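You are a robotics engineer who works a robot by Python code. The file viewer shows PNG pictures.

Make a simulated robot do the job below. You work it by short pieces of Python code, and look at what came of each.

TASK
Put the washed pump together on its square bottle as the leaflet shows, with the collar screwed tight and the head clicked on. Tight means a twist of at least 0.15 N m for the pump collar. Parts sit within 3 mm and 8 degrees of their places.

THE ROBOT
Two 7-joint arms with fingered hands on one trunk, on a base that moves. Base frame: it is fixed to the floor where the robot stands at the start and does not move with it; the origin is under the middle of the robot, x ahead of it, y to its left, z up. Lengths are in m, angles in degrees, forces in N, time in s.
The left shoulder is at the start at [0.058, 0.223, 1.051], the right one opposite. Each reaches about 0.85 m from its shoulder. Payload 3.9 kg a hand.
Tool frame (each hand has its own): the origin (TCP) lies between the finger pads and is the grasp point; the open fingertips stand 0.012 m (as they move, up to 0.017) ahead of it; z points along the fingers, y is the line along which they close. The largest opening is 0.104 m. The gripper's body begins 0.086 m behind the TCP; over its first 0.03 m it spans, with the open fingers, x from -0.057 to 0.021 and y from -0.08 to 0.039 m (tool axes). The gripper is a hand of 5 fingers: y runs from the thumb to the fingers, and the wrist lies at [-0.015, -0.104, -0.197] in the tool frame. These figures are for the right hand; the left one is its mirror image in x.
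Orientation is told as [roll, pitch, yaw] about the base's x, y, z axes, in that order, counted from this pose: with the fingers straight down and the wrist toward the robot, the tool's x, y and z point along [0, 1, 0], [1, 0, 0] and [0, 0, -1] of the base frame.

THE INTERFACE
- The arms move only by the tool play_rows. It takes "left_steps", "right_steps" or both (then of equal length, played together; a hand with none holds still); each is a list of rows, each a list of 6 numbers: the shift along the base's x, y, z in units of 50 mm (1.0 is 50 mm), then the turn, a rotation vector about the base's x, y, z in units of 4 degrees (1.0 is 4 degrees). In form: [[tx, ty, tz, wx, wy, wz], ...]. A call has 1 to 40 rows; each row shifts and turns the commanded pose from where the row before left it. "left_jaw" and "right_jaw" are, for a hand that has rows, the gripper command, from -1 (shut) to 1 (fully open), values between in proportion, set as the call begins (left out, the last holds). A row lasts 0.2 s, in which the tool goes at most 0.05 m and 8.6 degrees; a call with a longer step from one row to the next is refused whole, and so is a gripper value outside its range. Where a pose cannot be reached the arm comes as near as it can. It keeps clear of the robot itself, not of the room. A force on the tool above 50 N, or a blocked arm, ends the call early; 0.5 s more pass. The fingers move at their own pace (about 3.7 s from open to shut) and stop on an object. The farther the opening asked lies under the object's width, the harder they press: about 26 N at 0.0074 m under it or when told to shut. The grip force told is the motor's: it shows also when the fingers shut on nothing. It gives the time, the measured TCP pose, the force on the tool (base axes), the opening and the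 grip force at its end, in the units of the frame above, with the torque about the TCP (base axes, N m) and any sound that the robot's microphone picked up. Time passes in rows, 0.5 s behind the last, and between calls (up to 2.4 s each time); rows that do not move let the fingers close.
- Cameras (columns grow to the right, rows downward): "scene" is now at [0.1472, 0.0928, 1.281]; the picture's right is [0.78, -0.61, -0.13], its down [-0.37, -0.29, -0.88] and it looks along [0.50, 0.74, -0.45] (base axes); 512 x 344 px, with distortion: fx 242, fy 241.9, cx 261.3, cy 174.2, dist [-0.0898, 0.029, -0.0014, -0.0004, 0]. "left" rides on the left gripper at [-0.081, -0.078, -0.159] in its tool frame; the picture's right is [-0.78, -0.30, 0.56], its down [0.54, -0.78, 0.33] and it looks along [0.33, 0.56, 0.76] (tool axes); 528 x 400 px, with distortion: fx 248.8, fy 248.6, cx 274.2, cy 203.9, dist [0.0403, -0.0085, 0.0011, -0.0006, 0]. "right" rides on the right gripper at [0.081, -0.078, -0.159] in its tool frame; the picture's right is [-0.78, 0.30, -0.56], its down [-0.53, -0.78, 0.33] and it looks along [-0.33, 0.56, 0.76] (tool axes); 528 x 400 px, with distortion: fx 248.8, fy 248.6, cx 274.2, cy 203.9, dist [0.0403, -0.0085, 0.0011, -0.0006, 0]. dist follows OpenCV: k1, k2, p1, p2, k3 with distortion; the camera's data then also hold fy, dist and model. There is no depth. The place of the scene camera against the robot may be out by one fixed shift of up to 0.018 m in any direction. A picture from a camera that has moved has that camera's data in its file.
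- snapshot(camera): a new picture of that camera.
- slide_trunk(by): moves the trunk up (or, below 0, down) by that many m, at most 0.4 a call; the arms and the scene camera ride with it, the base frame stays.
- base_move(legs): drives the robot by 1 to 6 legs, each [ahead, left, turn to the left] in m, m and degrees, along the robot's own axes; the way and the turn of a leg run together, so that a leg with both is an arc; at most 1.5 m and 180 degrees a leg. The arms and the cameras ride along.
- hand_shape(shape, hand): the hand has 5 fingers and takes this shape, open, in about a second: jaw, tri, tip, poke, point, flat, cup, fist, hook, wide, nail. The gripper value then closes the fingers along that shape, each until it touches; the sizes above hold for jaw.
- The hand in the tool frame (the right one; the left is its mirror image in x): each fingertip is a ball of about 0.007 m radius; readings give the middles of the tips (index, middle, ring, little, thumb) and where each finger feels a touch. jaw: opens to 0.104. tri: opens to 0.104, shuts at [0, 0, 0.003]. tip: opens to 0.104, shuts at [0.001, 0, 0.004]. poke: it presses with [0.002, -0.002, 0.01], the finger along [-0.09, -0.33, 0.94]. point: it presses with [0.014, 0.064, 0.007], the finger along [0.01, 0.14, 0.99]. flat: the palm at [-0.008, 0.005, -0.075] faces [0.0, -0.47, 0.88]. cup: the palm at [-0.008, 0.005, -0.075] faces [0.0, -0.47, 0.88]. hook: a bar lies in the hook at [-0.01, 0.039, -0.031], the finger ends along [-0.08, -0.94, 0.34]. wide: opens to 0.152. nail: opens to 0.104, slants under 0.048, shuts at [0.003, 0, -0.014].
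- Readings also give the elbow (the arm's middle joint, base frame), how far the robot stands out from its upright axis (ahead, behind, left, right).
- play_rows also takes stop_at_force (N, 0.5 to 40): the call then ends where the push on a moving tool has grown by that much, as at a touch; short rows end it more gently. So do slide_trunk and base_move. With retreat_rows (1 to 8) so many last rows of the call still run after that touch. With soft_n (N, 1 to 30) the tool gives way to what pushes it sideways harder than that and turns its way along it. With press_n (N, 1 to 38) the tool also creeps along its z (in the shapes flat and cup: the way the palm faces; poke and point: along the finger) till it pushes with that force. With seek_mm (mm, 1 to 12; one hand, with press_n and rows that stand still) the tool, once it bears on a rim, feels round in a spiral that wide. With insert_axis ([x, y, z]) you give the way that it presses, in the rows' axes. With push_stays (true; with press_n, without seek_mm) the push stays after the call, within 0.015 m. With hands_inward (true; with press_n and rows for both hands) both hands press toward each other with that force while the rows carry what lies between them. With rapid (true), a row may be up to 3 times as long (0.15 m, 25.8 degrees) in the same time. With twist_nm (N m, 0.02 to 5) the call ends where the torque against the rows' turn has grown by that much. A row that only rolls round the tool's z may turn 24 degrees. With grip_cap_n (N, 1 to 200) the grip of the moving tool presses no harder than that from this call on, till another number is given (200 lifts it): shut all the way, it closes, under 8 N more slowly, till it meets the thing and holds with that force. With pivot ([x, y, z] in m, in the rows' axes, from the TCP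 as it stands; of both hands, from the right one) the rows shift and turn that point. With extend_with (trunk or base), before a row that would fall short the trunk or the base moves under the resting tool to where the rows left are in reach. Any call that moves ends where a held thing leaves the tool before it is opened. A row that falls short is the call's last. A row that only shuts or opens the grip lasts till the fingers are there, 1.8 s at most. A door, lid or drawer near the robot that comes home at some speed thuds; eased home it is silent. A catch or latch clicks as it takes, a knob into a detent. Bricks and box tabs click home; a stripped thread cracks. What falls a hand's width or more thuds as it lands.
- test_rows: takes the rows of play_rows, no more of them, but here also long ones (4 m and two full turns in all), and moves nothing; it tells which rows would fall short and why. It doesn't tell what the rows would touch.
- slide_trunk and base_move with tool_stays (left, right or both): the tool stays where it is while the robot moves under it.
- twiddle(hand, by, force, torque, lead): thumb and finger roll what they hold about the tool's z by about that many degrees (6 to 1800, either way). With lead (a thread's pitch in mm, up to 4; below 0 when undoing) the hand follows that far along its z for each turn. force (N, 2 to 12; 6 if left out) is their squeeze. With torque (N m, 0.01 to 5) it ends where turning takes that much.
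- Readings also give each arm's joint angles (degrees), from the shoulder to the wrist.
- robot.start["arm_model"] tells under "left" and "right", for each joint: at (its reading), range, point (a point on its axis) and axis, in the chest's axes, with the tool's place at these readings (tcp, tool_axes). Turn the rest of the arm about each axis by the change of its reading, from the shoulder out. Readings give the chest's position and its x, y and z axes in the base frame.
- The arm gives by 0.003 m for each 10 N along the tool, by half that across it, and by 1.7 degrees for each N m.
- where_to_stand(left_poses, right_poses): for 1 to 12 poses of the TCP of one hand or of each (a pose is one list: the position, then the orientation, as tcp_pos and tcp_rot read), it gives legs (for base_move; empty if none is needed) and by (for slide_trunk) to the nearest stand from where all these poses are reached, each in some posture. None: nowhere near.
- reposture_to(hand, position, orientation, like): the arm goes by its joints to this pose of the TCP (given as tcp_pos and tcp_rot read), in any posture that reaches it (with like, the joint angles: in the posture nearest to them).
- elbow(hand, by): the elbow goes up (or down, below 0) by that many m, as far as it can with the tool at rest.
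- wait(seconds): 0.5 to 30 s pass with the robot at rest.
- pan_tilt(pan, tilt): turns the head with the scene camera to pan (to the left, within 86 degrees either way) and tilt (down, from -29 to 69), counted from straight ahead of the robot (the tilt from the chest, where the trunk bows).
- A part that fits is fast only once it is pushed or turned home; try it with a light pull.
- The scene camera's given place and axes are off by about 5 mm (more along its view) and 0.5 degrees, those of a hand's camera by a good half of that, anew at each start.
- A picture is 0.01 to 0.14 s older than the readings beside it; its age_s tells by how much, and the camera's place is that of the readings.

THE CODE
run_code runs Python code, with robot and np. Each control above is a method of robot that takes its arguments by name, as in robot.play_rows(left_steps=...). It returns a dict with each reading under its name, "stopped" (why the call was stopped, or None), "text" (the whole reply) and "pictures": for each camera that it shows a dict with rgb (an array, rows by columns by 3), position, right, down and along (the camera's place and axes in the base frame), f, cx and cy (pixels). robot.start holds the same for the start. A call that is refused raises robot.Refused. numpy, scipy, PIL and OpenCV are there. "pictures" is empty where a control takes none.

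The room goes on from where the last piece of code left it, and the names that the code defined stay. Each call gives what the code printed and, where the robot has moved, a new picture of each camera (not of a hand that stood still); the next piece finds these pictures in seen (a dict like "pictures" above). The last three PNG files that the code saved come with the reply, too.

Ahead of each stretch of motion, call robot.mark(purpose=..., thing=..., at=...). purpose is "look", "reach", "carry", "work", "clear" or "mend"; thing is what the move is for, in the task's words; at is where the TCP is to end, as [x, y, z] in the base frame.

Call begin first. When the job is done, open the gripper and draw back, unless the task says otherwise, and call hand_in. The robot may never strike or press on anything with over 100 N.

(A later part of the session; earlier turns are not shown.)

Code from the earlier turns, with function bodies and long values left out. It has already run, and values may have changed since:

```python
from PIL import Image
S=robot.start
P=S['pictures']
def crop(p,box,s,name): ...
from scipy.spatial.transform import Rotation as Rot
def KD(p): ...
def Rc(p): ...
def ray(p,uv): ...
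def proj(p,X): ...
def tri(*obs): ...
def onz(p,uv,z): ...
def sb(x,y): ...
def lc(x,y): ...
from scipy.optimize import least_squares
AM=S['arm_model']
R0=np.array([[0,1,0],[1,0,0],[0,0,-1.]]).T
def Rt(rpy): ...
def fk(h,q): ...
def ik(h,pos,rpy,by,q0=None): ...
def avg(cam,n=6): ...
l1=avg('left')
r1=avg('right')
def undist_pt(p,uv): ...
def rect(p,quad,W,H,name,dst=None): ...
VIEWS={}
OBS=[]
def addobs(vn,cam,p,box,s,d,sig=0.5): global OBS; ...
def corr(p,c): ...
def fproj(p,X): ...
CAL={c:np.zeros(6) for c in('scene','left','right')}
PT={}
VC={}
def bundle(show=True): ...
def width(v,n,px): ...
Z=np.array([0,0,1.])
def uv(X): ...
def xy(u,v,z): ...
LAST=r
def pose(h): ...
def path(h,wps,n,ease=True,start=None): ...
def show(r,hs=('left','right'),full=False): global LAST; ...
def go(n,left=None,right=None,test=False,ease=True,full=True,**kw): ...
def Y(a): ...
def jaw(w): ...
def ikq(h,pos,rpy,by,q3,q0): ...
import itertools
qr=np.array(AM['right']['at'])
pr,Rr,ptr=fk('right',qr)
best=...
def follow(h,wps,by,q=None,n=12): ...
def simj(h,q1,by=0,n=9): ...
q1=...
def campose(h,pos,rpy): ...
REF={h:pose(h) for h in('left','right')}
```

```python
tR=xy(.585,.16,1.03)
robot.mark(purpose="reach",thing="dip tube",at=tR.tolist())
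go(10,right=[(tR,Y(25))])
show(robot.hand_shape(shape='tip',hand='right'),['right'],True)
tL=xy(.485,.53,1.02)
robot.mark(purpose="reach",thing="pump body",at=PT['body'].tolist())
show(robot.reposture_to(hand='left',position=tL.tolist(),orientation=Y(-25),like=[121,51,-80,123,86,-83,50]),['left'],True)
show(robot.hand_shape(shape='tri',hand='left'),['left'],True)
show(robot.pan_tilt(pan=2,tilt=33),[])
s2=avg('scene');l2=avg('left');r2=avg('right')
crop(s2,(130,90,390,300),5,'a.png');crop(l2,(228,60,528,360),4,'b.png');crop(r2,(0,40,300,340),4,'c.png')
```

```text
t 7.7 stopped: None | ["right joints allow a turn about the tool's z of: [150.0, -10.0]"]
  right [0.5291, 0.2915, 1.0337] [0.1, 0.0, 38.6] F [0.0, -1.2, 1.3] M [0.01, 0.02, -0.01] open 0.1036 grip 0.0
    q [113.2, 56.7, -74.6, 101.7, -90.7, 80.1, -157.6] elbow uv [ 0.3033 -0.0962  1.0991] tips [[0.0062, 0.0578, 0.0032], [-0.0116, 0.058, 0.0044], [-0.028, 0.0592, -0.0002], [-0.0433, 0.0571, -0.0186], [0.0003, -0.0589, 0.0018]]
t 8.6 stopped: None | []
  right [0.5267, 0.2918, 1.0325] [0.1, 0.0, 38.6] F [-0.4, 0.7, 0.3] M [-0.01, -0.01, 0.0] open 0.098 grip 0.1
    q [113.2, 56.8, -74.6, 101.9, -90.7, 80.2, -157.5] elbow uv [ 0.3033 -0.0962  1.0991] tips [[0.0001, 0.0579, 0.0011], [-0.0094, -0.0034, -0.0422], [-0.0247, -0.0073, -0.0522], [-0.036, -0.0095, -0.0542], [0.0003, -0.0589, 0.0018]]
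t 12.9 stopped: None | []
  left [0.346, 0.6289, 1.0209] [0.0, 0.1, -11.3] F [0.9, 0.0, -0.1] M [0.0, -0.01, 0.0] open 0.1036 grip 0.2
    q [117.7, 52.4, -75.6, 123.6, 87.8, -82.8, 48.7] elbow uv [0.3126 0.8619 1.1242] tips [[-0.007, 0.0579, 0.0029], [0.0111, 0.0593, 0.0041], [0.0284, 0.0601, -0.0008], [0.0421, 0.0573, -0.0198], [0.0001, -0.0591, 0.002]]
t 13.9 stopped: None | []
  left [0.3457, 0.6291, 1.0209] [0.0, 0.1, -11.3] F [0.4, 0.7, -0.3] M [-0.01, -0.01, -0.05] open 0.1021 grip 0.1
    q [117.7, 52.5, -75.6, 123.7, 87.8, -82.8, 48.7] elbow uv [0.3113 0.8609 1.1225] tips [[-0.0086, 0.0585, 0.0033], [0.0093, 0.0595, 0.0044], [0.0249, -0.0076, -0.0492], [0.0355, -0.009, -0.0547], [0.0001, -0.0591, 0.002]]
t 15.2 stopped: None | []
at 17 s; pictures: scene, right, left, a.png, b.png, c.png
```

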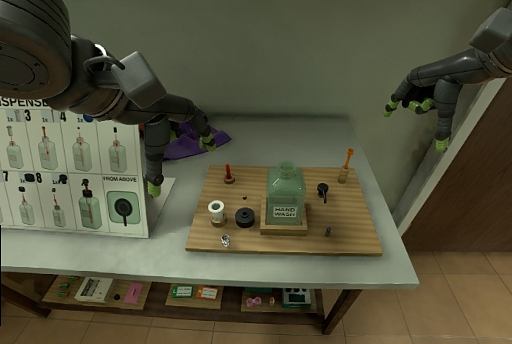

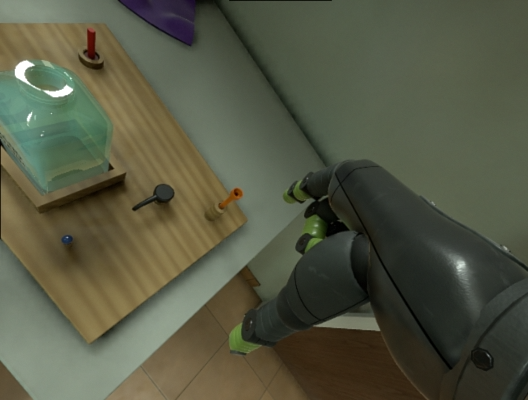

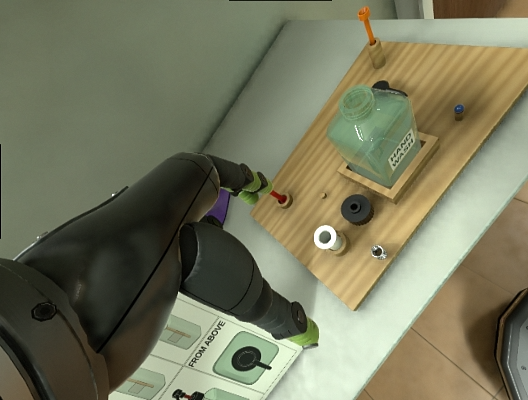

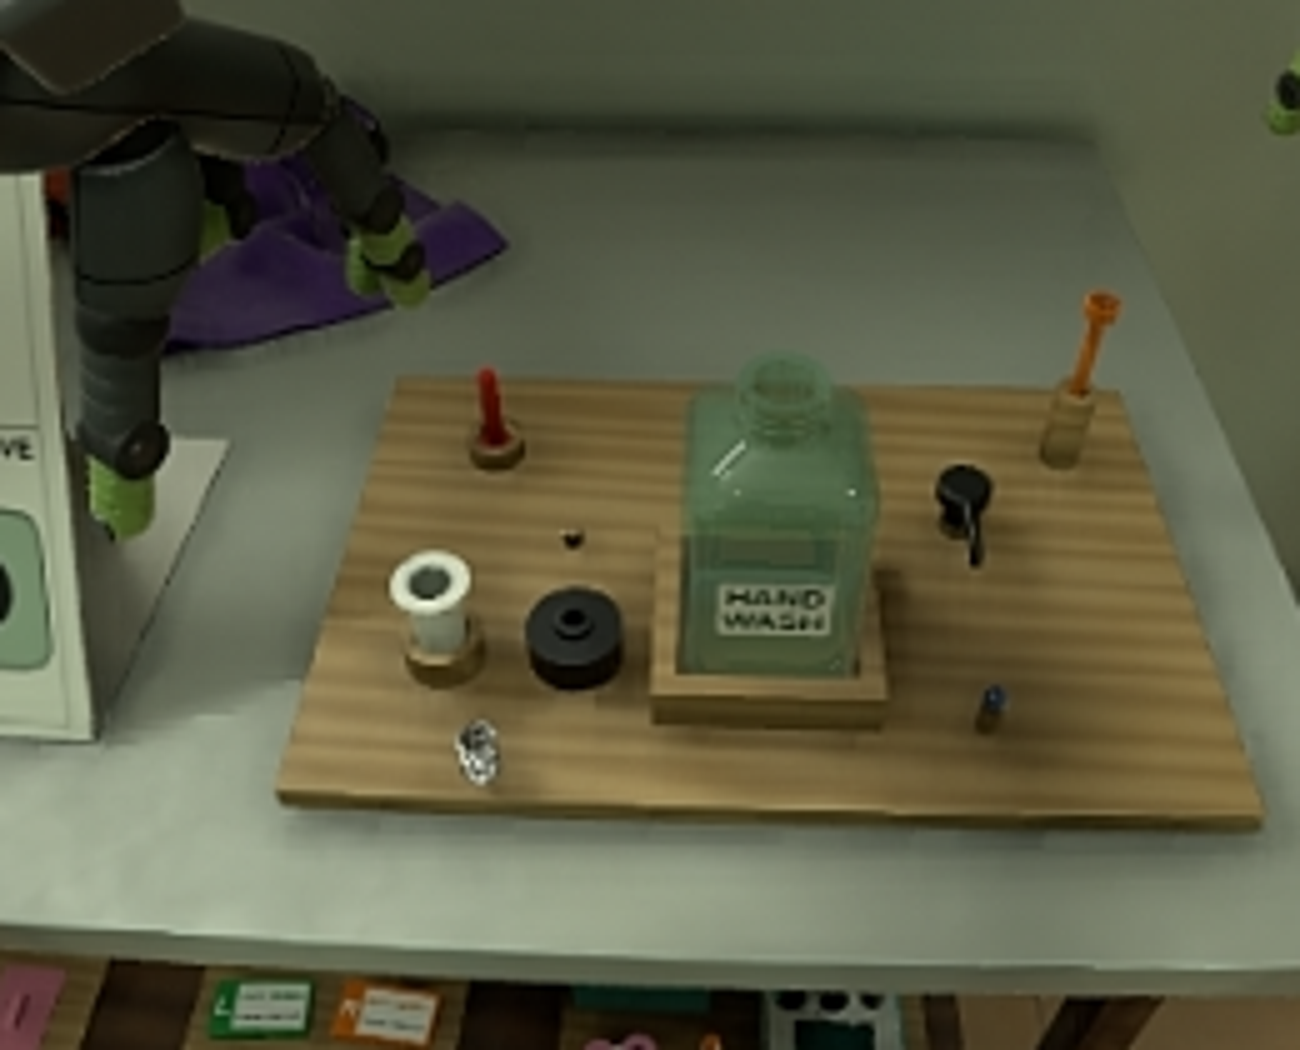

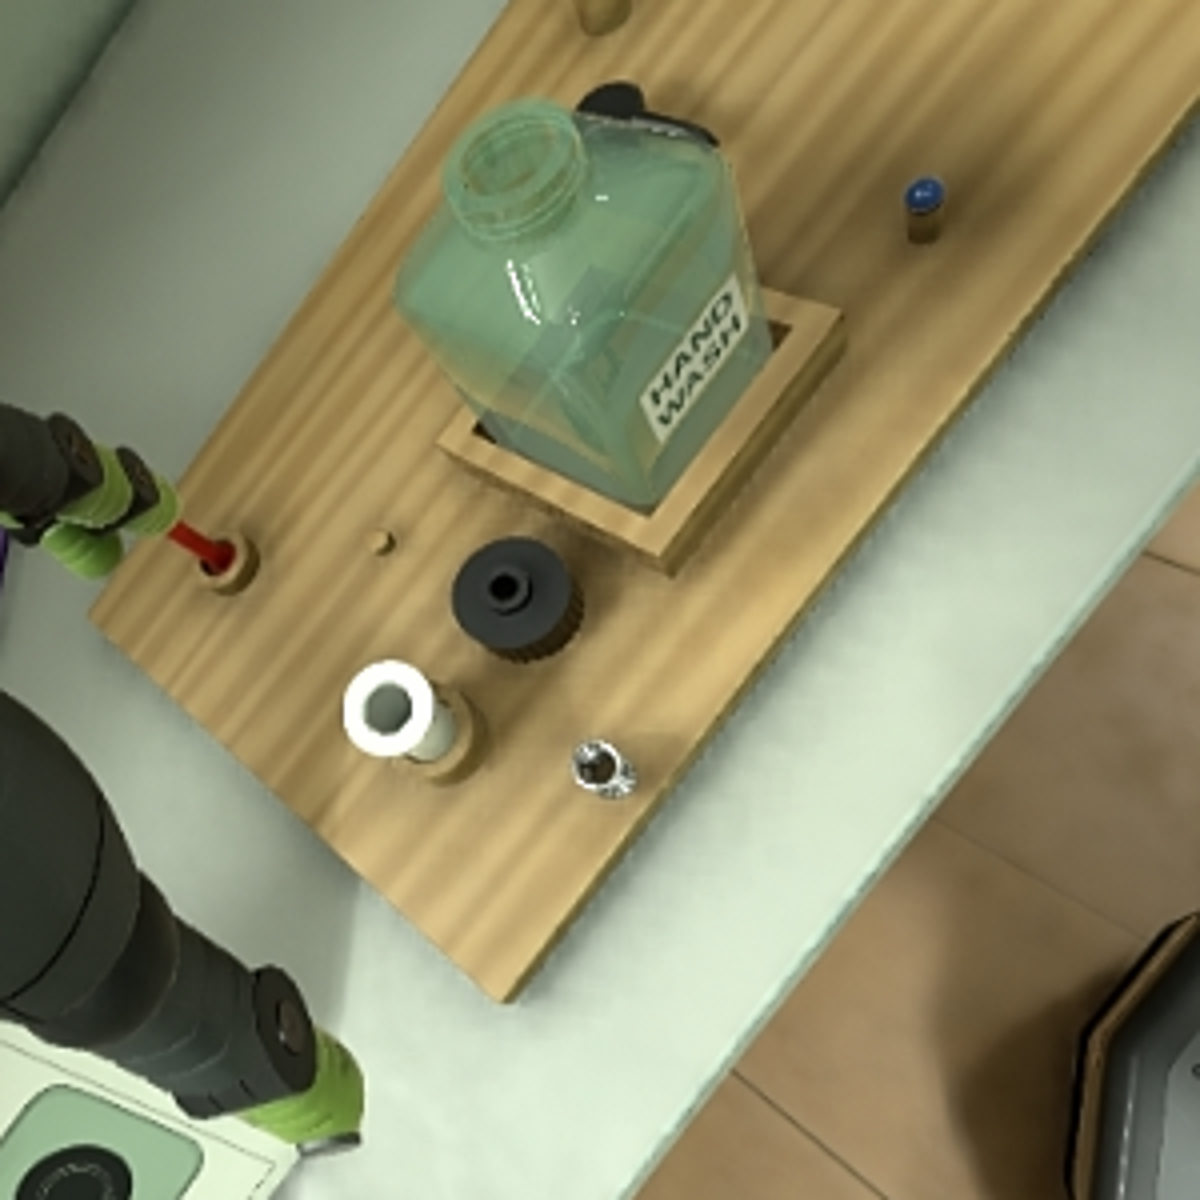

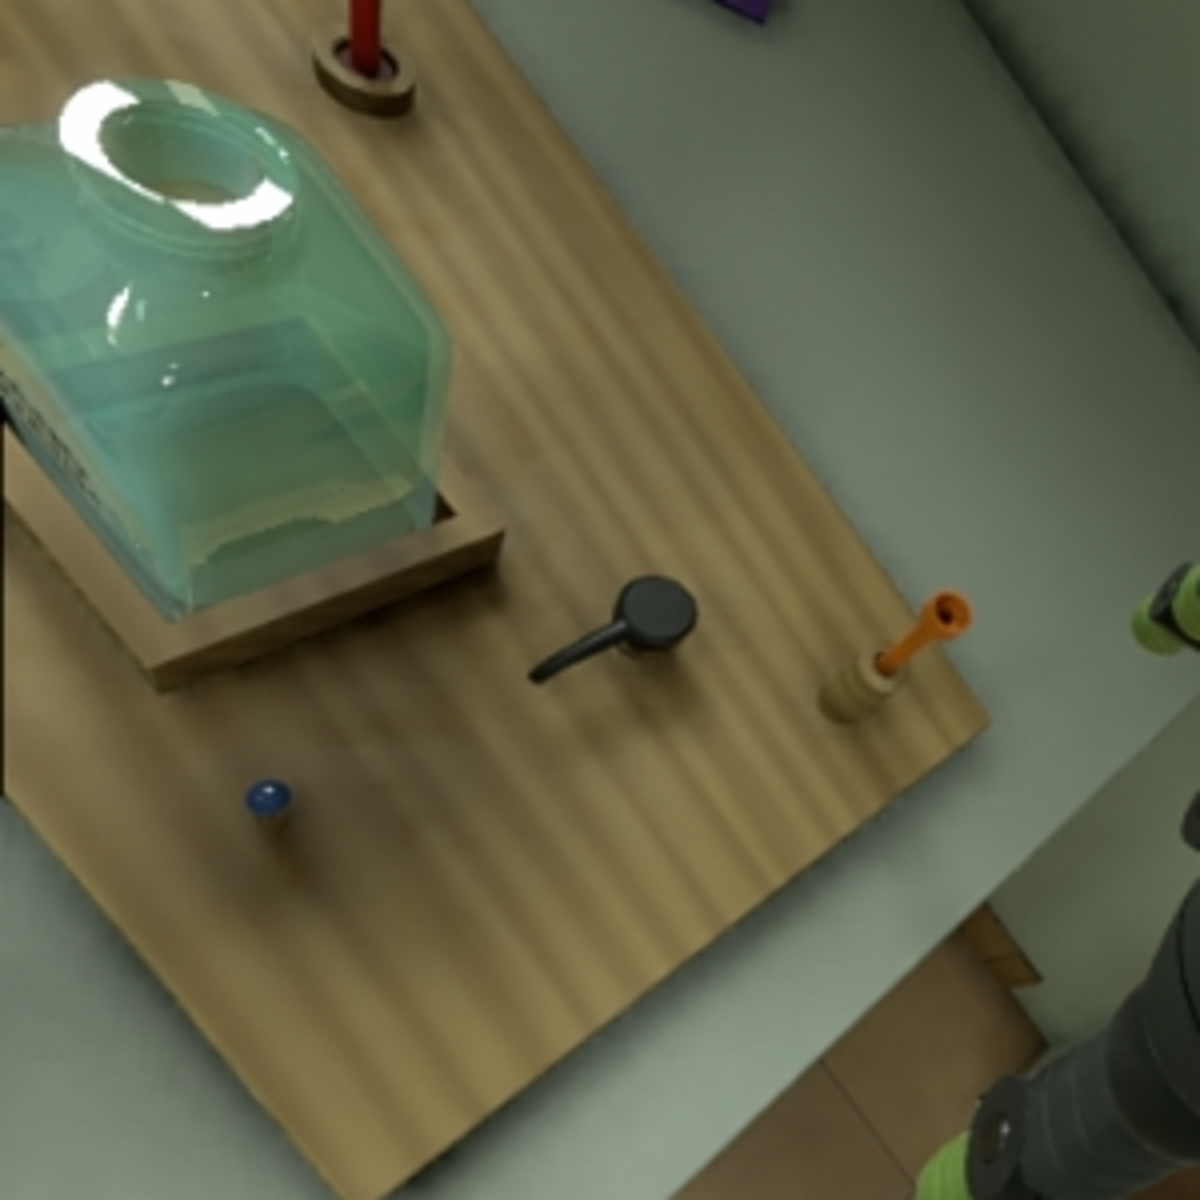

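```python
addobs('s2','scene',s2,(130,90),5,dict(tube=(1101,303),head=(964,486),ball=(994,698),neck=(785,383),red=(487,374),collar=(573,616),body=(430,581),bfr=(1263,817),bbr=(1120,391),bfl=(277,793),bbl=(398,376),nfr=(888,700),nfl=(651,695),peg=(572,533),redh=(496,440),tubeh=(1078,391)))
addobs('l2','left',l2,(228,60),4,dict(ball=(925,195),neck=(512,159),collar=(504,586),body=(388,708),bfl=(503,1002),bbl=(86,616),nfr=(841,309),nfl=(660,560),peg=(381,542),redh=(221,560),spring=(596,764)),0.4)
addobs('r2','right',r2,(0,40),4,dict(ball=(269,798),neck=(181,152),head=(657,612),tube=(947,613),tubeh=(884,663),bbr=(990,718),nfr=(146,671),nbr=(503,529),redh=(366,63)),0.4)
bundle()
def tooltips(h,p):
    # tool pose from nominal camera data
    return
def over(p,box,s,name,circles=(),balls=(),pts=()):
    from PIL import ImageDraw
    im=Image.fromarray(np.asarray(p['rgb']).clip(0,255).astype('uint8')).crop(box);im=im.resize((int(im.width*s),int(im.height*s)),Image.BICUBIC);d=ImageDraw.Draw(im)
    T=lambda X:[tuple(q) for q in (fproj(p,X)+.5-box[:2])*s]
    a=np.linspace(0,2*np.pi,40)[:,None]
    for c in circles:
        n=np.array(c[2]) if len(c)>2 else Z;e1=np.cross(n,[1,0,0]);e1/=np.linalg.norm(e1);e2=np.cross(n,e1)
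        for x,y in T(c[0]+c[1]*(np.cos(a)*e1+np.sin(a)*e2)): d.ellipse((x-1,y-1,x+1,y+1),fill=(255,0,255))
    for c,rad in balls:
        n=c-p['position'];n/=np.linalg.norm(n);e1=np.cross(n,[0,0,1]);e1/=np.linalg.norm(e1);e2=np.cross(n,e1)
        for x,y in T(c+rad*(np.cos(a)*e1+np.sin(a)*e2)): d.ellipse((x-1,y-1,x+1,y+1),fill=(255,0,0))
    for X in pts:
        x,y=T(X)[0];d.line((x-6,y,x+6,y),fill=(0,255,255));d.line((x,y-6,x,y+6),fill=(0,255,255))
    if name: im.save(name)
    return im
def tips(h):
    p,e=pose(h);return [p+Rt(e)@t for t in LAST[h+'_fingertips']]
def montage(ims,name):
    W=sum(i.width for i in ims);m=Image.new('RGB',(W,max(i.height for i in ims)));x=0
    for i in ims: m.paste(i,(x,0));x+=i.width
    m.save(name)
def boxat(p,X,w,h=None):
    c=fproj(p,X)[0].round().astype(int);h=h or w;return (int(c[0]-w//2),int(c[1]-h//2),int(c[0]+w//2),int(c[1]+h//2))
for h,p,nm in(('left',l2,'a.png'),('right',r2,'b.png')):
    q=corr(p,CAL[h]);T=tips(h);print(h,(p['position']-pose(h)[0])@Rt(pose(h)[1]))
    montage([over(q,boxat(q,T[i],60),10,None,balls=[(t,.007) for t in T]) for i in(0,4)],nm)
sn=robot.snapshot(camera='left');print(sn['text'],sn.keys())
```

```text
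scene [-7.5357 11.3251 -9.9246  3.7058 -5.5108 -0.6481] +- [3.  3.2 2.7 4.1 3.9 3.4]
left [ 0.1266 -0.6518  0.8829 -2.1237  1.1049  4.3699] +- [1.7 1.7 1.7 3.4 2.9 2.3]
right [ 0.7567 -1.2732  0.902   0.601   6.8844 -3.1111] +- [1.8 1.7 1.8 2.9 3.6 2.7]
ball [0.4256 0.3891 0.8397] [1.6 1.6 2.3] {'s0': 0.2, 'l0': 0.9, 's1': 0.3, 's2': 0.3, 'l2': 0.4, 'r2': 0.2}
bbl [0.5708 0.725  0.816 ] [2.5 1.8 2.8] {'s1': 0.2, 'l1': 0.4, 'r1': 0.5, 's2': 0.3, 'l2': 0.2}
bbr [0.6623 0.3376 0.8192] [2.5 1.8 3.1] {'s0': 0.2, 'l0': 0.4, 'r0': 0.2, 's1': 0.2, 's2': 0.5, 'r2': 0.4}
bfl [0.3188 0.6633 0.8135] [1.8 1.7 3. ] {'s0': 0.1, 'l0': 0.3, 's1': 0.3, 'r1': 0.4, 's2': 0.1, 'l2': 0.3}
bfr [0.4128 0.2762 0.8166] [1.8 1.7 2.7] {'s0': 0.6, 'l0': 0.2, 'r0': 0.1, 's1': 0.2, 's2': 0.1}
body [0.4003 0.6226 0.8677] [1.9 1.7 2.9] {'s0': 0.3, 'l0': 1.8, 's1': 0.1, 'r1': 0.4, 's2': 0.0, 'l2': 0.1}
collar [0.4166 0.567  0.8438] [1.9 1.6 2.8] {'s0': 0.2, 'l0': 0.6, 's1': 0.4, 'r1': 0.4, 's2': 0.1, 'l2': 0.4}
head [0.5384 0.4139 0.8456] [1.8 1.7 2.6] {'s0': 0.6, 'l0': 0.2, 's1': 0.7, 'r1': 0.5, 's2': 0.2, 'r2': 0.4}
nbr [0.5055 0.4561 0.8378] [1.9 2.1 3.8] {'s0': 0.1, 'l0': 0.2, 'r2': 0.1}
neck [0.4466 0.4893 0.9679] [1.5 1.5 2. ] {'s0': 0.6, 'l0': 0.9, 's1': 0.0, 'r1': 0.4, 's2': 0.1, 'l2': 0.4, 'r2': 0.4}
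nfl [0.39   0.5247 0.8385] [1.8 1.6 2.8] {'s0': 0.4, 'l0': 1.3, 's1': 0.7, 'r1': 0.4, 's2': 0.3, 'l2': 0.2}
nfr [0.4125 0.4312 0.8421] [1.6 1.6 2.2] {'s0': 0.3, 'l0': 1.9, 's1': 0.2, 'r1': 1.3, 's2': 0.4, 'l2': 0.8, 'r2': 0.4}
peg [0.4786 0.5906 0.824 ] [2.3 1.7 3.2] {'l0': 1.0, 's1': 0.1, 'r1': 0.6, 's2': 0.2, 'l2': 0.3}
red [0.5277 0.6489 0.8705] [2.1 1.7 2.5] {'s0': 0.3, 'l0': 0.2, 's1': 0.3, 'l1': 0.1, 'r1': 0.2, 's2': 0.2}
redh [0.5282 0.6485 0.827 ] [1.9 1.7 2.4] {'s1': 0.6, 'l1': 0.4, 'r1': 0.4, 's2': 0.4, 'l2': 0.3, 'r2': 0.1}
spring [0.3509 0.5853 0.8416] [1.8 1.6 3.1] {'l0': 0.2, 's1': 0.2, 'r1': 0.1, 'l2': 0.1}
tube [0.5999 0.3678 0.9176] [2.  1.7 2.6] {'s0': 0.1, 'l0': 0.4, 'r0': 0.7, 's1': 0.3, 's2': 0.3, 'r2': 0.5}
tubeh [0.6001 0.3673 0.8638] [2.  1.7 2.8] {'r0': 0.9, 's1': 0.2, 's2': 0.1, 'r2': 0.5}
left [-0.0801 -0.0795 -0.1586]
right [ 0.0804 -0.0796 -0.1586]
taken dict_keys(['stopped', 'text', 'taken', 'pictures'])
at 19 s; pictures: a.png, b.png
```

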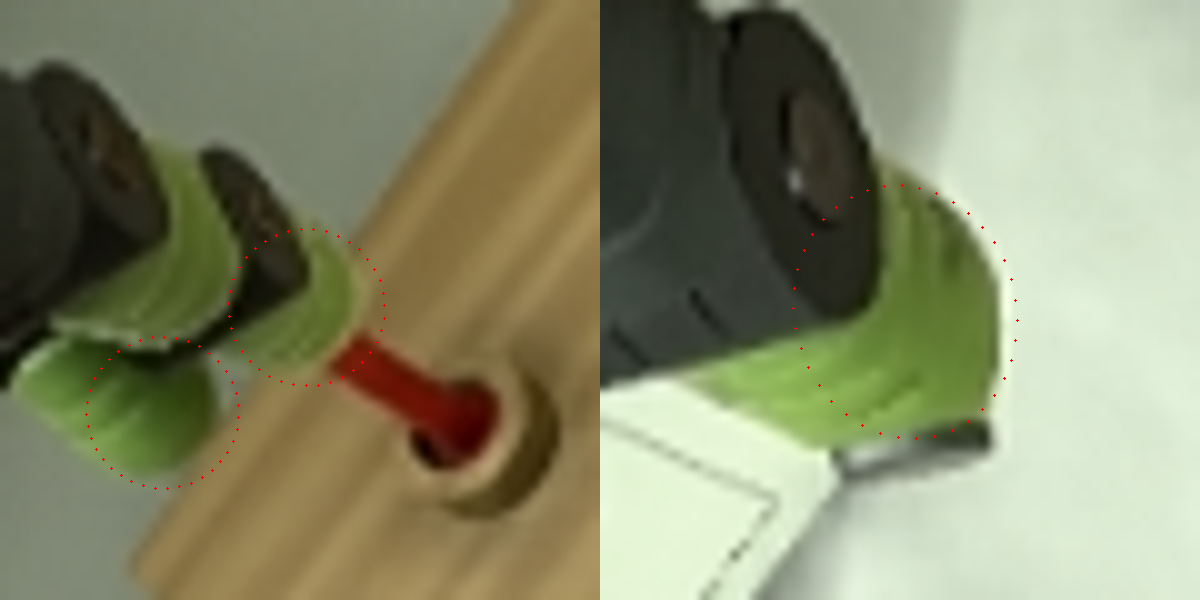

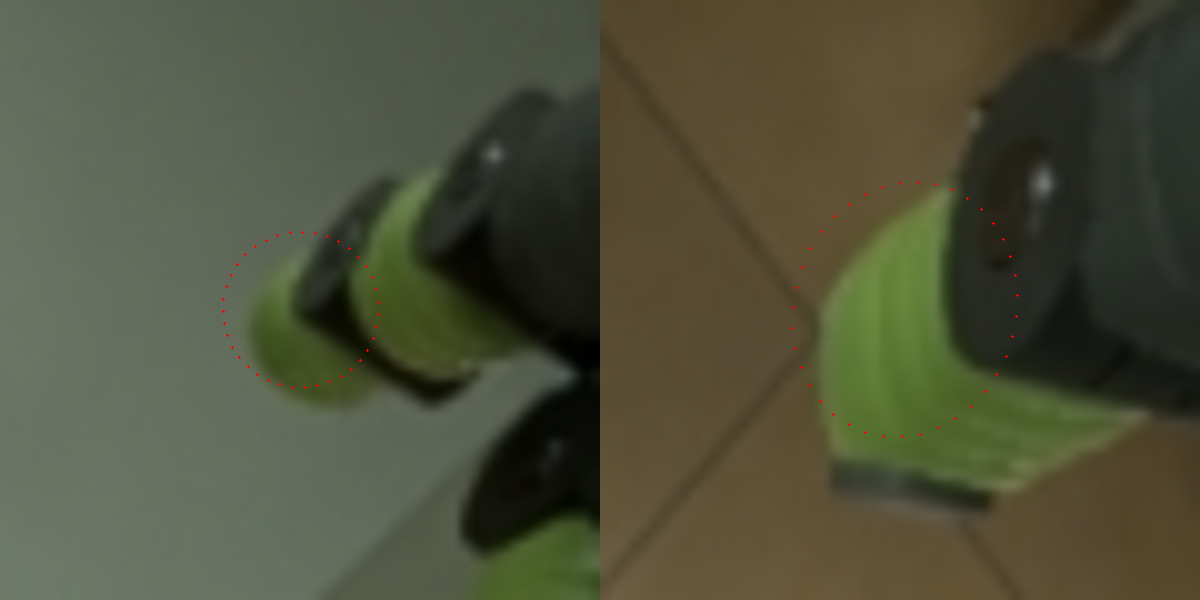

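```python
def orth(R): u,_,vt=np.linalg.svd(R);return u@vt
CT={}
for h in('left','right'):
    R=Rt(S[h+'_tcp_rot']);CT[h]=(R.T@(P[h]['position']-S[h+'_tcp_pos']),R.T@orth(Rc(P[h])));print(CT[h])
Mx=np.diag([-1,1,1.])
ct=(CT['right'][0]+Mx@CT['left'][0])/2;cR=orth(CT['right'][1]+Mx@CT['left'][1]@Mx)
CT={'right':(ct,cR),'left':(Mx@ct,Mx@cR@Mx)}
def toolof(h,p):
    R=orth(Rc(p))@CT[h][1].T;return p['position']-R@CT[h][0],R
print(toolof('left',l2)[0],toolof('right',r2)[0])
def cr(p,box,s):
    im=Image.fromarray((255*(np.asarray(p['rgb']).clip(0,255)/255)**.6).astype('uint8')).crop(box);return im.resize((int(im.width*s),int(im.height*s)),Image.BICUBIC)
montage([cr(l1,(215,155,275,215),10),cr(l1,(270,295,330,355),10)],'a.png')
montage([cr(r1,(273,160,333,220),10),cr(r1,(220,300,280,360),10)],'b.png')
montage([cr(s2,(135,120,225,210),7),cr(s2,(375,80,465,170),7)],'c.png')
```

```text
(array([-0.0817, -0.0787, -0.1591]), array([[-0.7771,  0.5335,  0.3338],
       [-0.2939, -0.7766,  0.5572],
       [ 0.5566,  0.3349,  0.7603]]))
(array([ 0.0801, -0.0799, -0.1597]), array([[-0.7755, -0.5365, -0.3329],
       [ 0.2967, -0.7751,  0.5579],
       [-0.5573,  0.3339,  0.7602]]))
[0.3457 0.6303 1.0202] [0.5278 0.29   1.0319]
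at 19 s; pictures: a.png, b.png, c.png
```

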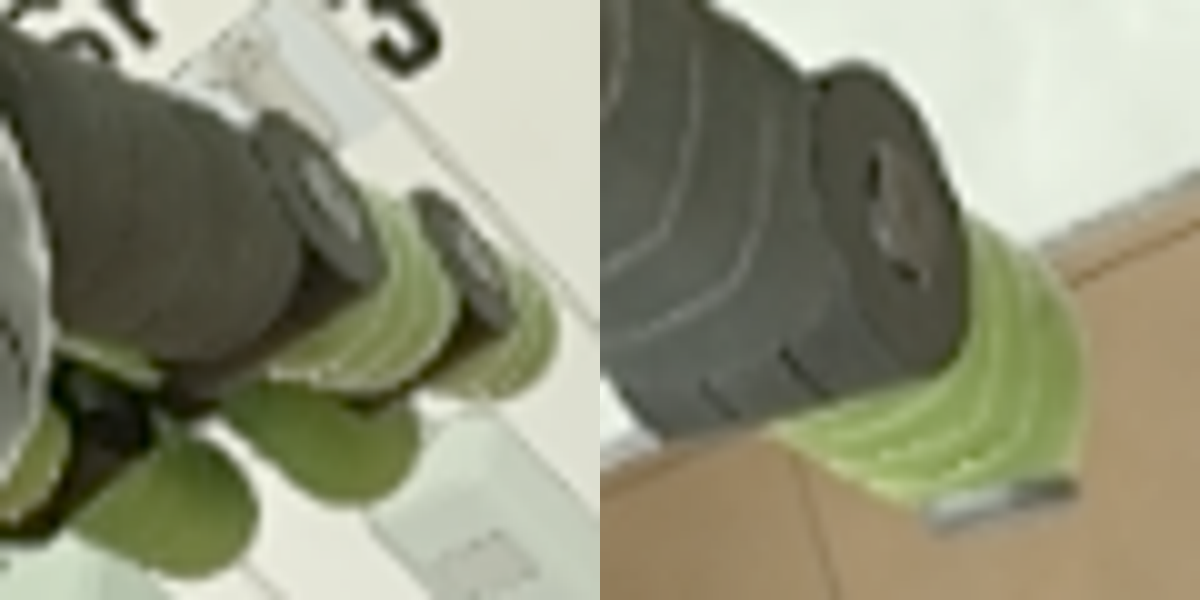

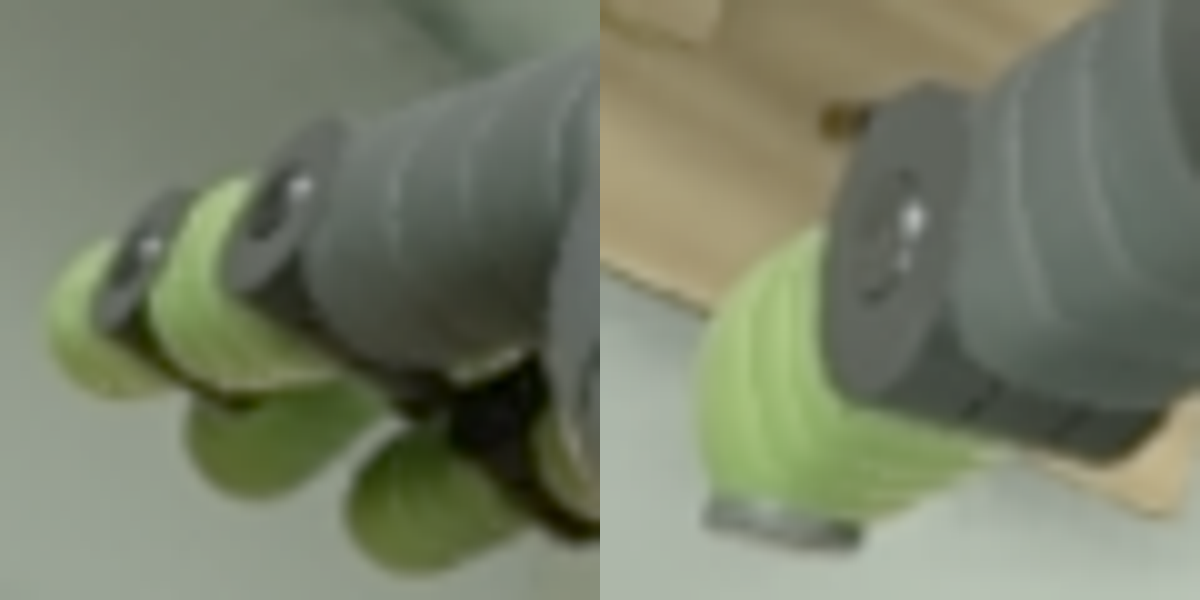

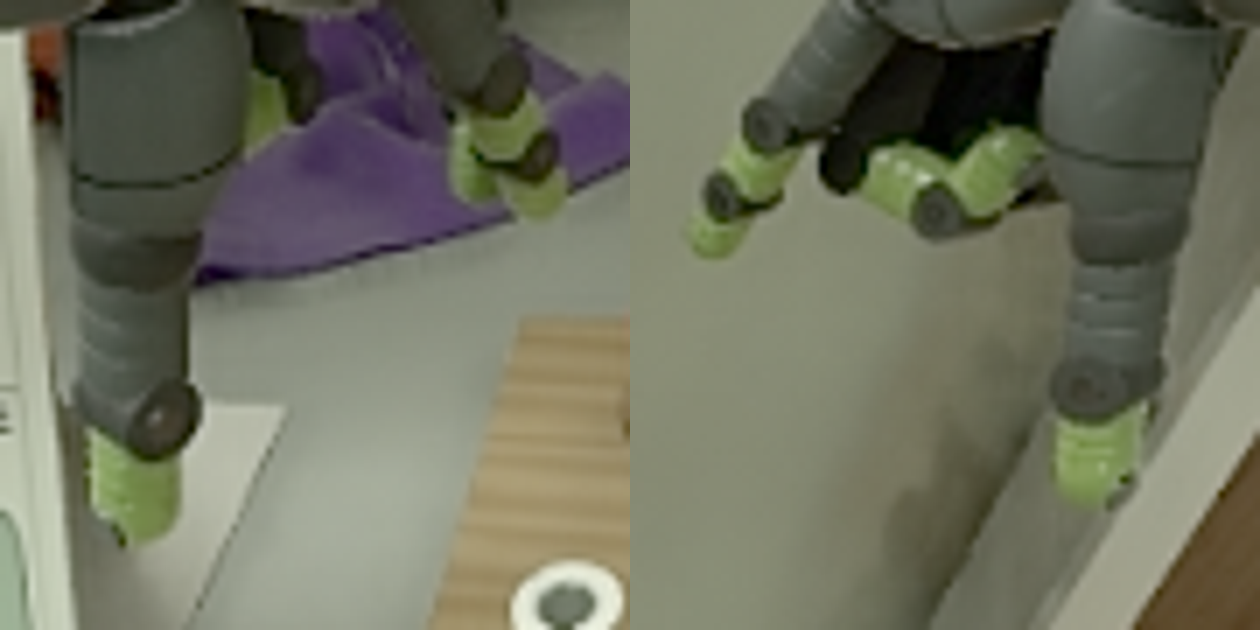

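```python
ct=np.array([.0808,-.0785,-.159]);CT={'right':(ct,cR),'left':(Mx@ct,Mx@cR@Mx)}
def tcam(h):
    p=dict(P[h]);p['position']=CT[h][0];p['right'],p['down'],p['along']=CT[h][1].T;return p
px=lambda b,s,x,y:np.array([b[0]+x/s-.5,b[1]+y/s-.5])
TL=np.array(S['left_fingertips']);TR=np.array(S['right_fingertips'])
TIPOBS=[('left',TL[:3],np.array([px((215,155),10,*q) for q in[(487,328),(348,435),(188,508)]])),('right',TR[:3],np.array([px((273,160),10,*q) for q in[(116,328),(256,429),(415,505)]]))]
MIR=(np.array([px((270,295),10,*q) for q in[(292,222),(325,520),(478,487)]]),np.array([px((220,300),10,*q) for q in[(293,240),(262,540),(103,510)]]))
M0=np.array([[.009,-.062,-.012],[-.003,-.067,0],[.003,-.066,.006]])
TP2={h:toolof(h,p) for h,p in(('left',l2),('right',r2))}
def extra(C,E,Ws2):
    res=[];bias=E[:3];M=M0+E[3:].reshape(3,3)
    for h,T,o in TIPOBS: res.append(((fproj(corr(tcam(h),C[1 if h=='left' else 2]),T+(Mx@bias if h=='left' else bias))-o)/.8).ravel())
    res.append(((fproj(corr(tcam('left'),C[1]),M@Mx)-MIR[0])/.6).ravel());res.append(((fproj(corr(tcam('right'),C[2]),M)-MIR[1])/.6).ravel())
    q=corr(s2,C[0]+Ws2)
    X=[TP2['left'][0]+TP2['left'][1]@Mx@M[0],TP2['left'][0]+TP2['left'][1]@(np.array([-0.0086,0.0585,0.0033])+Mx@bias),TP2['right'][0]+TP2['right'][1]@M[0],TP2['right'][0]+TP2['right'][1]@(np.array([0.0001,0.0579,0.0011])+bias)]
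    o=[px((135,120),7,165,420),px((135,120),7,533,187),px((375,80),7,456,388),px((375,80),7,83,232)]
    res.append(((fproj(q,X)-o)/1.).ravel())
    res.append(bias/.0008);res.append(E[3:]/.005)
    return np.concatenate(res)
def bundle(show=True):
    names=sorted({o[1] for o in OBS if sum(q[1]==o[1] for q in OBS)>1});vs=list(VIEWS);cs=list(CAL)
    X0=[PT[n] if n in PT else tri(*[(VIEWS[o[0]][1],o[2]) for o in OBS if o[1]==n])[0] for n in names]
    ob={v:[o for o in OBS if o[0]==v and o[1] in names] for v in vs}
    pre={v:([names.index(o[1]) for o in ob[v]],np.array([o[2] for o in ob[v]]),np.array([o[3] for o in ob[v]])[:,None]) for v in vs}
    def f(x):
        E=x[-12:];x=x[:-12]
        C=x[:18].reshape(3,6);W=x[18:18+6*len(vs)].reshape(-1,6);X=x[18+6*len(vs):].reshape(-1,3);res=[]
        for i,v in enumerate(vs):
            if not ob[v]: continue
            cam,p=VIEWS[v];q=corr(p,C[cs.index(cam)]+W[i])
            res.append(((fproj(q,X[pre[v][0]])-pre[v][1])/pre[v][2]).ravel())
        res.append(C[0]/([.012]*3+[.008]*3));res.append((C[1:]/([.0025]*3+[.005]*3)).ravel())
        for i,v in enumerate(vs):
            s=(.002,.003) if v[0]=='s' else ((.002,.002) if v[1:]=='0' else (.0007,.0015))
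            res.append(W[i]/([s[0]]*3+[s[1]]*3))
        res.append(extra(C,E,W[vs.index('s2')]))
        zz=X[[names.index(n) for n in('bfl','bfr','bbl','bbr')],2];res.append((zz-zz.mean())/.0005)
        return np.concatenate(res)
    r=least_squares(f,np.r_[np.ravel(list(CAL.values())),np.zeros(6*len(vs)),np.ravel(X0),np.zeros(12)],loss='soft_l1',f_scale=2,x_scale=.001,max_nfev=12)
    cov=np.sqrt(np.diag(np.linalg.inv(r.jac.T@r.jac)))
    for i,c in enumerate(cs): CAL[c]=r.x[6*i:6*i+6];print(c,(CAL[c]*1000).round(1),'+-',np.round(cov[6*i:6*i+6]*1000,1))
    for i,v in enumerate(vs): VC[v]=corr(VIEWS[v][1],CAL[VIEWS[v][0]]+r.x[18+6*i:24+6*i])
    print('bias',r.x[-12:-9])
    o=18+6*len(vs)
    for i,n in enumerate(names):
        PT[n]=r.x[o+3*i:o+3*i+3]
        if show is True or n in show: print(n,PT[n],np.round(cov[o+3*i:o+3*i+3]*1000,1),{q[0]:round(float(np.linalg.norm(fproj(VC[q[0]],PT[n])[0]-q[2])),1) for q in OBS if q[1]==n})
bundle()
B=PT['body'];N=PT['neck']
montage([over(VC[v],boxat(VC[v],B-[0,0,.02],50),10,None,circles=[(B,.017),(B,.0085),(B-[0,0,.036],.011),(B-[0,0,.036],.0175),(B-[0,0,.052],.0175)]) for v in('l2','s2','r1')],'a.png')
montage([over(VC[v],boxat(VC[v],N,70),8,None,circles=[(N,.017),(N,.012)]) for v in('l2','r2')],'b.png')
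```

```text
scene [-8.1 12.3 -9.6  4.3 -6.   0.1] +- [2.1 2.3 2.1 3.6 3.4 2.7]
left [ 0.4  1.3  0.5 -2.   0.4  3.8] +- [0.9 1.  1.4 3.  2.8 1.9]
right [-1.2 -1.9  1.3  0.   7.4 -3.4] +- [1.  0.9 1.4 2.6 3.  2.2]
bias [-0.0005  0.001  -0.001 ]
ball [0.4248 0.39   0.8391] [1.3 0.7 1.8] {'s0': 0.2, 'l0': 0.9, 's1': 0.4, 's2': 0.5, 'l2': 0.4, 'r2': 0.2}
bbl [0.5697 0.7256 0.8158] [2.  1.2 1.9] {'s1': 0.2, 'l1': 0.4, 'r1': 0.6, 's2': 0.3, 'l2': 0.3}
bbr [0.6631 0.3387 0.8161] [2.  1.  1.9] {'s0': 0.4, 'l0': 0.4, 'r0': 0.3, 's1': 0.4, 's2': 0.7, 'r2': 0.3}
bfl [0.3175 0.6631 0.8157] [1.4 1.  1.9] {'s0': 0.4, 'l0': 0.7, 's1': 0.2, 'r1': 0.5, 's2': 0.4, 'l2': 0.3}
bfr [0.4121 0.2772 0.8157] [1.5 1.  1.8] {'s0': 0.8, 'l0': 0.2, 'r0': 0.1, 's1': 0.1, 's2': 0.4}
body [0.3994 0.6233 0.8673] [1.6 0.9 2.4] {'s0': 0.3, 'l0': 1.8, 's1': 0.1, 'r1': 0.3, 's2': 0.0, 'l2': 0.2}
collar [0.4158 0.5677 0.8434] [1.6 0.8 2.4] {'s0': 0.3, 'l0': 0.7, 's1': 0.4, 'r1': 0.4, 's2': 0.1, 'l2': 0.4}
head [0.5375 0.4147 0.8449] [1.6 0.8 2. ] {'s0': 0.6, 'l0': 0.2, 's1': 0.6, 'r1': 0.4, 's2': 0.3, 'r2': 0.4}
nbr [0.5046 0.4567 0.8376] [1.7 1.5 3.5] {'s0': 0.1, 'l0': 0.3, 'r2': 0.1}
neck [0.4459 0.49   0.9671] [1.3 0.6 1.4] {'s0': 0.7, 'l0': 0.8, 's1': 0.1, 'r1': 0.4, 's2': 0.1, 'l2': 0.3, 'r2': 0.4}
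nfl [0.3892 0.5255 0.8381] [1.5 0.8 2.3] {'s0': 0.4, 'l0': 1.3, 's1': 0.7, 'r1': 0.4, 's2': 0.3, 'l2': 0.2}
nfr [0.4118 0.432  0.8415] [1.3 0.7 1.7] {'s0': 0.3, 'l0': 2.0, 's1': 0.2, 'r1': 1.3, 's2': 0.6, 'l2': 0.8, 'r2': 0.4}
peg [0.4777 0.5913 0.8235] [2.1 0.9 2.9] {'l0': 1.0, 's1': 0.1, 'r1': 0.6, 's2': 0.2, 'l2': 0.3}
red [0.5267 0.6494 0.8701] [1.8 1.  1.9] {'s0': 0.2, 'l0': 0.3, 's1': 0.2, 'l1': 0.1, 'r1': 0.2, 's2': 0.2}
redh [0.5275 0.6491 0.8263] [1.6 1.  1.8] {'s1': 0.5, 'l1': 0.4, 'r1': 0.3, 's2': 0.4, 'l2': 0.4, 'r2': 0.1}
spring [0.35   0.586  0.8413] [1.5 0.8 2.7] {'l0': 0.2, 's1': 0.2, 'r1': 0.1, 'l2': 0.1}
tube [0.5993 0.3686 0.9166] [1.7 0.8 1.9] {'s0': 0.1, 'l0': 0.5, 'r0': 0.7, 's1': 0.3, 's2': 0.3, 'r2': 0.5}
tubeh [0.5995 0.3682 0.8627] [1.8 0.9 2.1] {'r0': 0.9, 's1': 0.2, 's2': 0.1, 'r2': 0.5}
at 19 s; pictures: a.png, b.png
```

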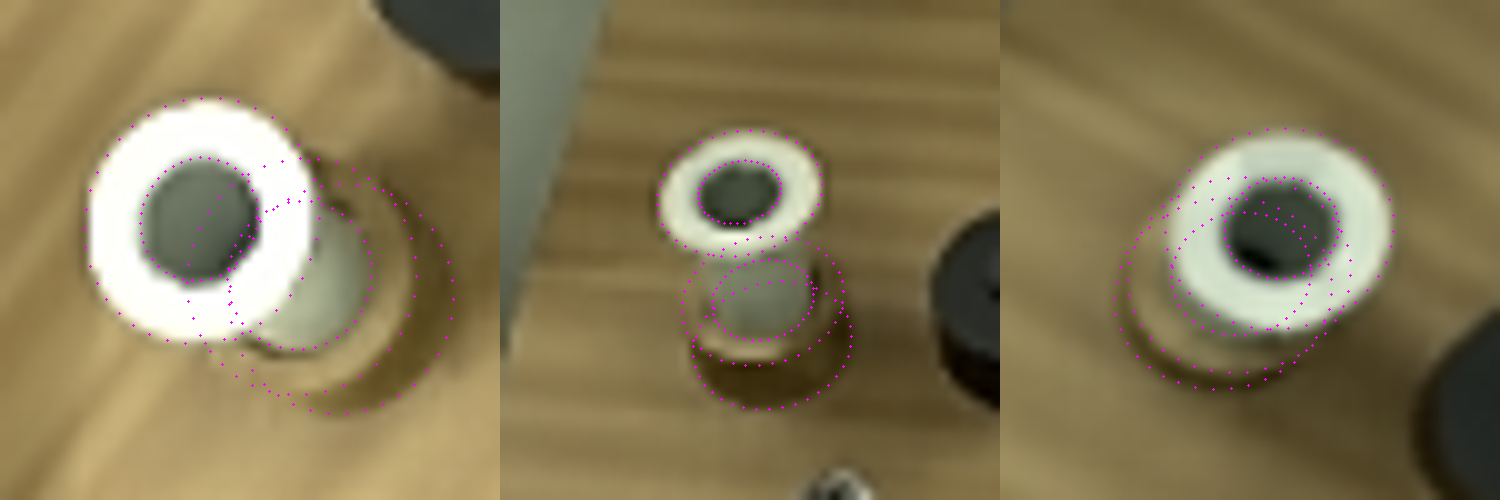

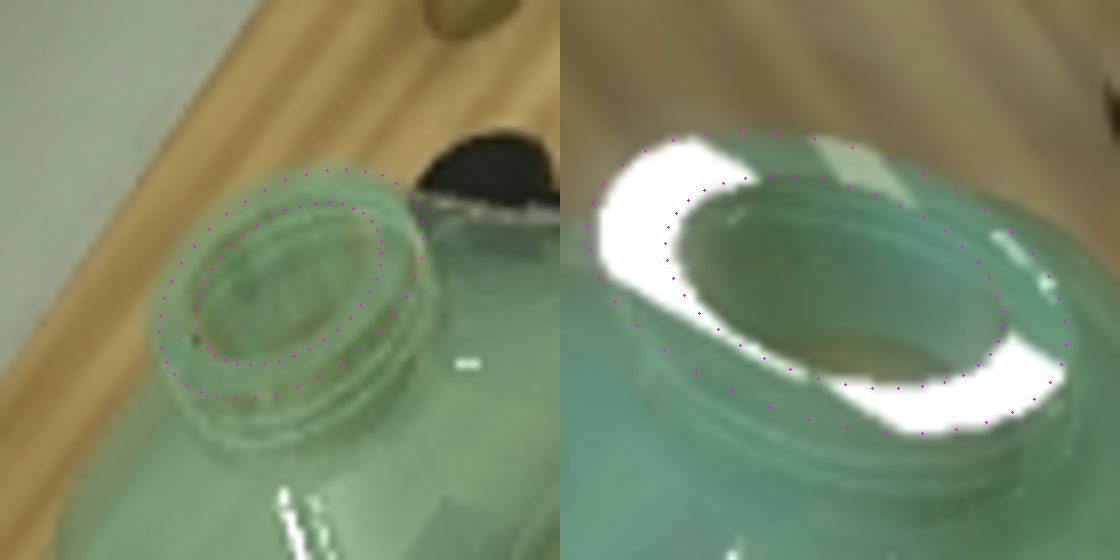

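```python
def tcp_for(X,rpy,off): return X-Rt(rpy)@np.array(off)
g=tcp_for(PT['body'],Y(-25),[0.0005,0,0])
go(10,left=[(g+[-.006,0,.07],Y(-25)),(g+[0,0,.028],Y(-25))],left_jaw=jaw(.052))
l3=avg('left');s3=avg('scene')
print(toolof('left',l3)[0],g+[0,0,.028])
q=corr(l3,CAL['left']);qs=corr(s3,CAL['scene']);B=PT['body']
over(q,(230,60,510,330),4,'a.png',circles=[(B,.017),(B,.0085)],balls=[(t,.007) for t in tips('left')],pts=list(PT.values()))
over(qs,boxat(qs,B,120),8,'b.png',circles=[(B,.017),(B,.0085)],balls=[(t,.007) for t in tips('left')]);
```

```text
t 22.9 stopped: None | ["left joints allow a turn about the tool's z of: [200.0, -150.0]"]
  left [0.3985, 0.6225, 0.8955] [0.0, 0.2, -11.4] F [0.4, 0.9, 0.2] M [-0.01, 0.01, -0.01] open 0.0522 grip 0.1
    q [103.7, 49.3, -85.6, 121.7, 67.9, -70.5, 51.1] elbow uv [0.336  0.8508 1.0654] tips [[-0.0096, 0.0327, 0.0039], [0.0087, 0.0332, 0.004], [0.0251, -0.007, -0.0549], [0.0374, -0.0078, -0.0624], [-0.0001, -0.0341, 0.0033]]
[0.4003 0.6234 0.8964] [0.3993 0.6228 0.8953]
at 24 s; pictures: scene, left, a.png, b.png
```

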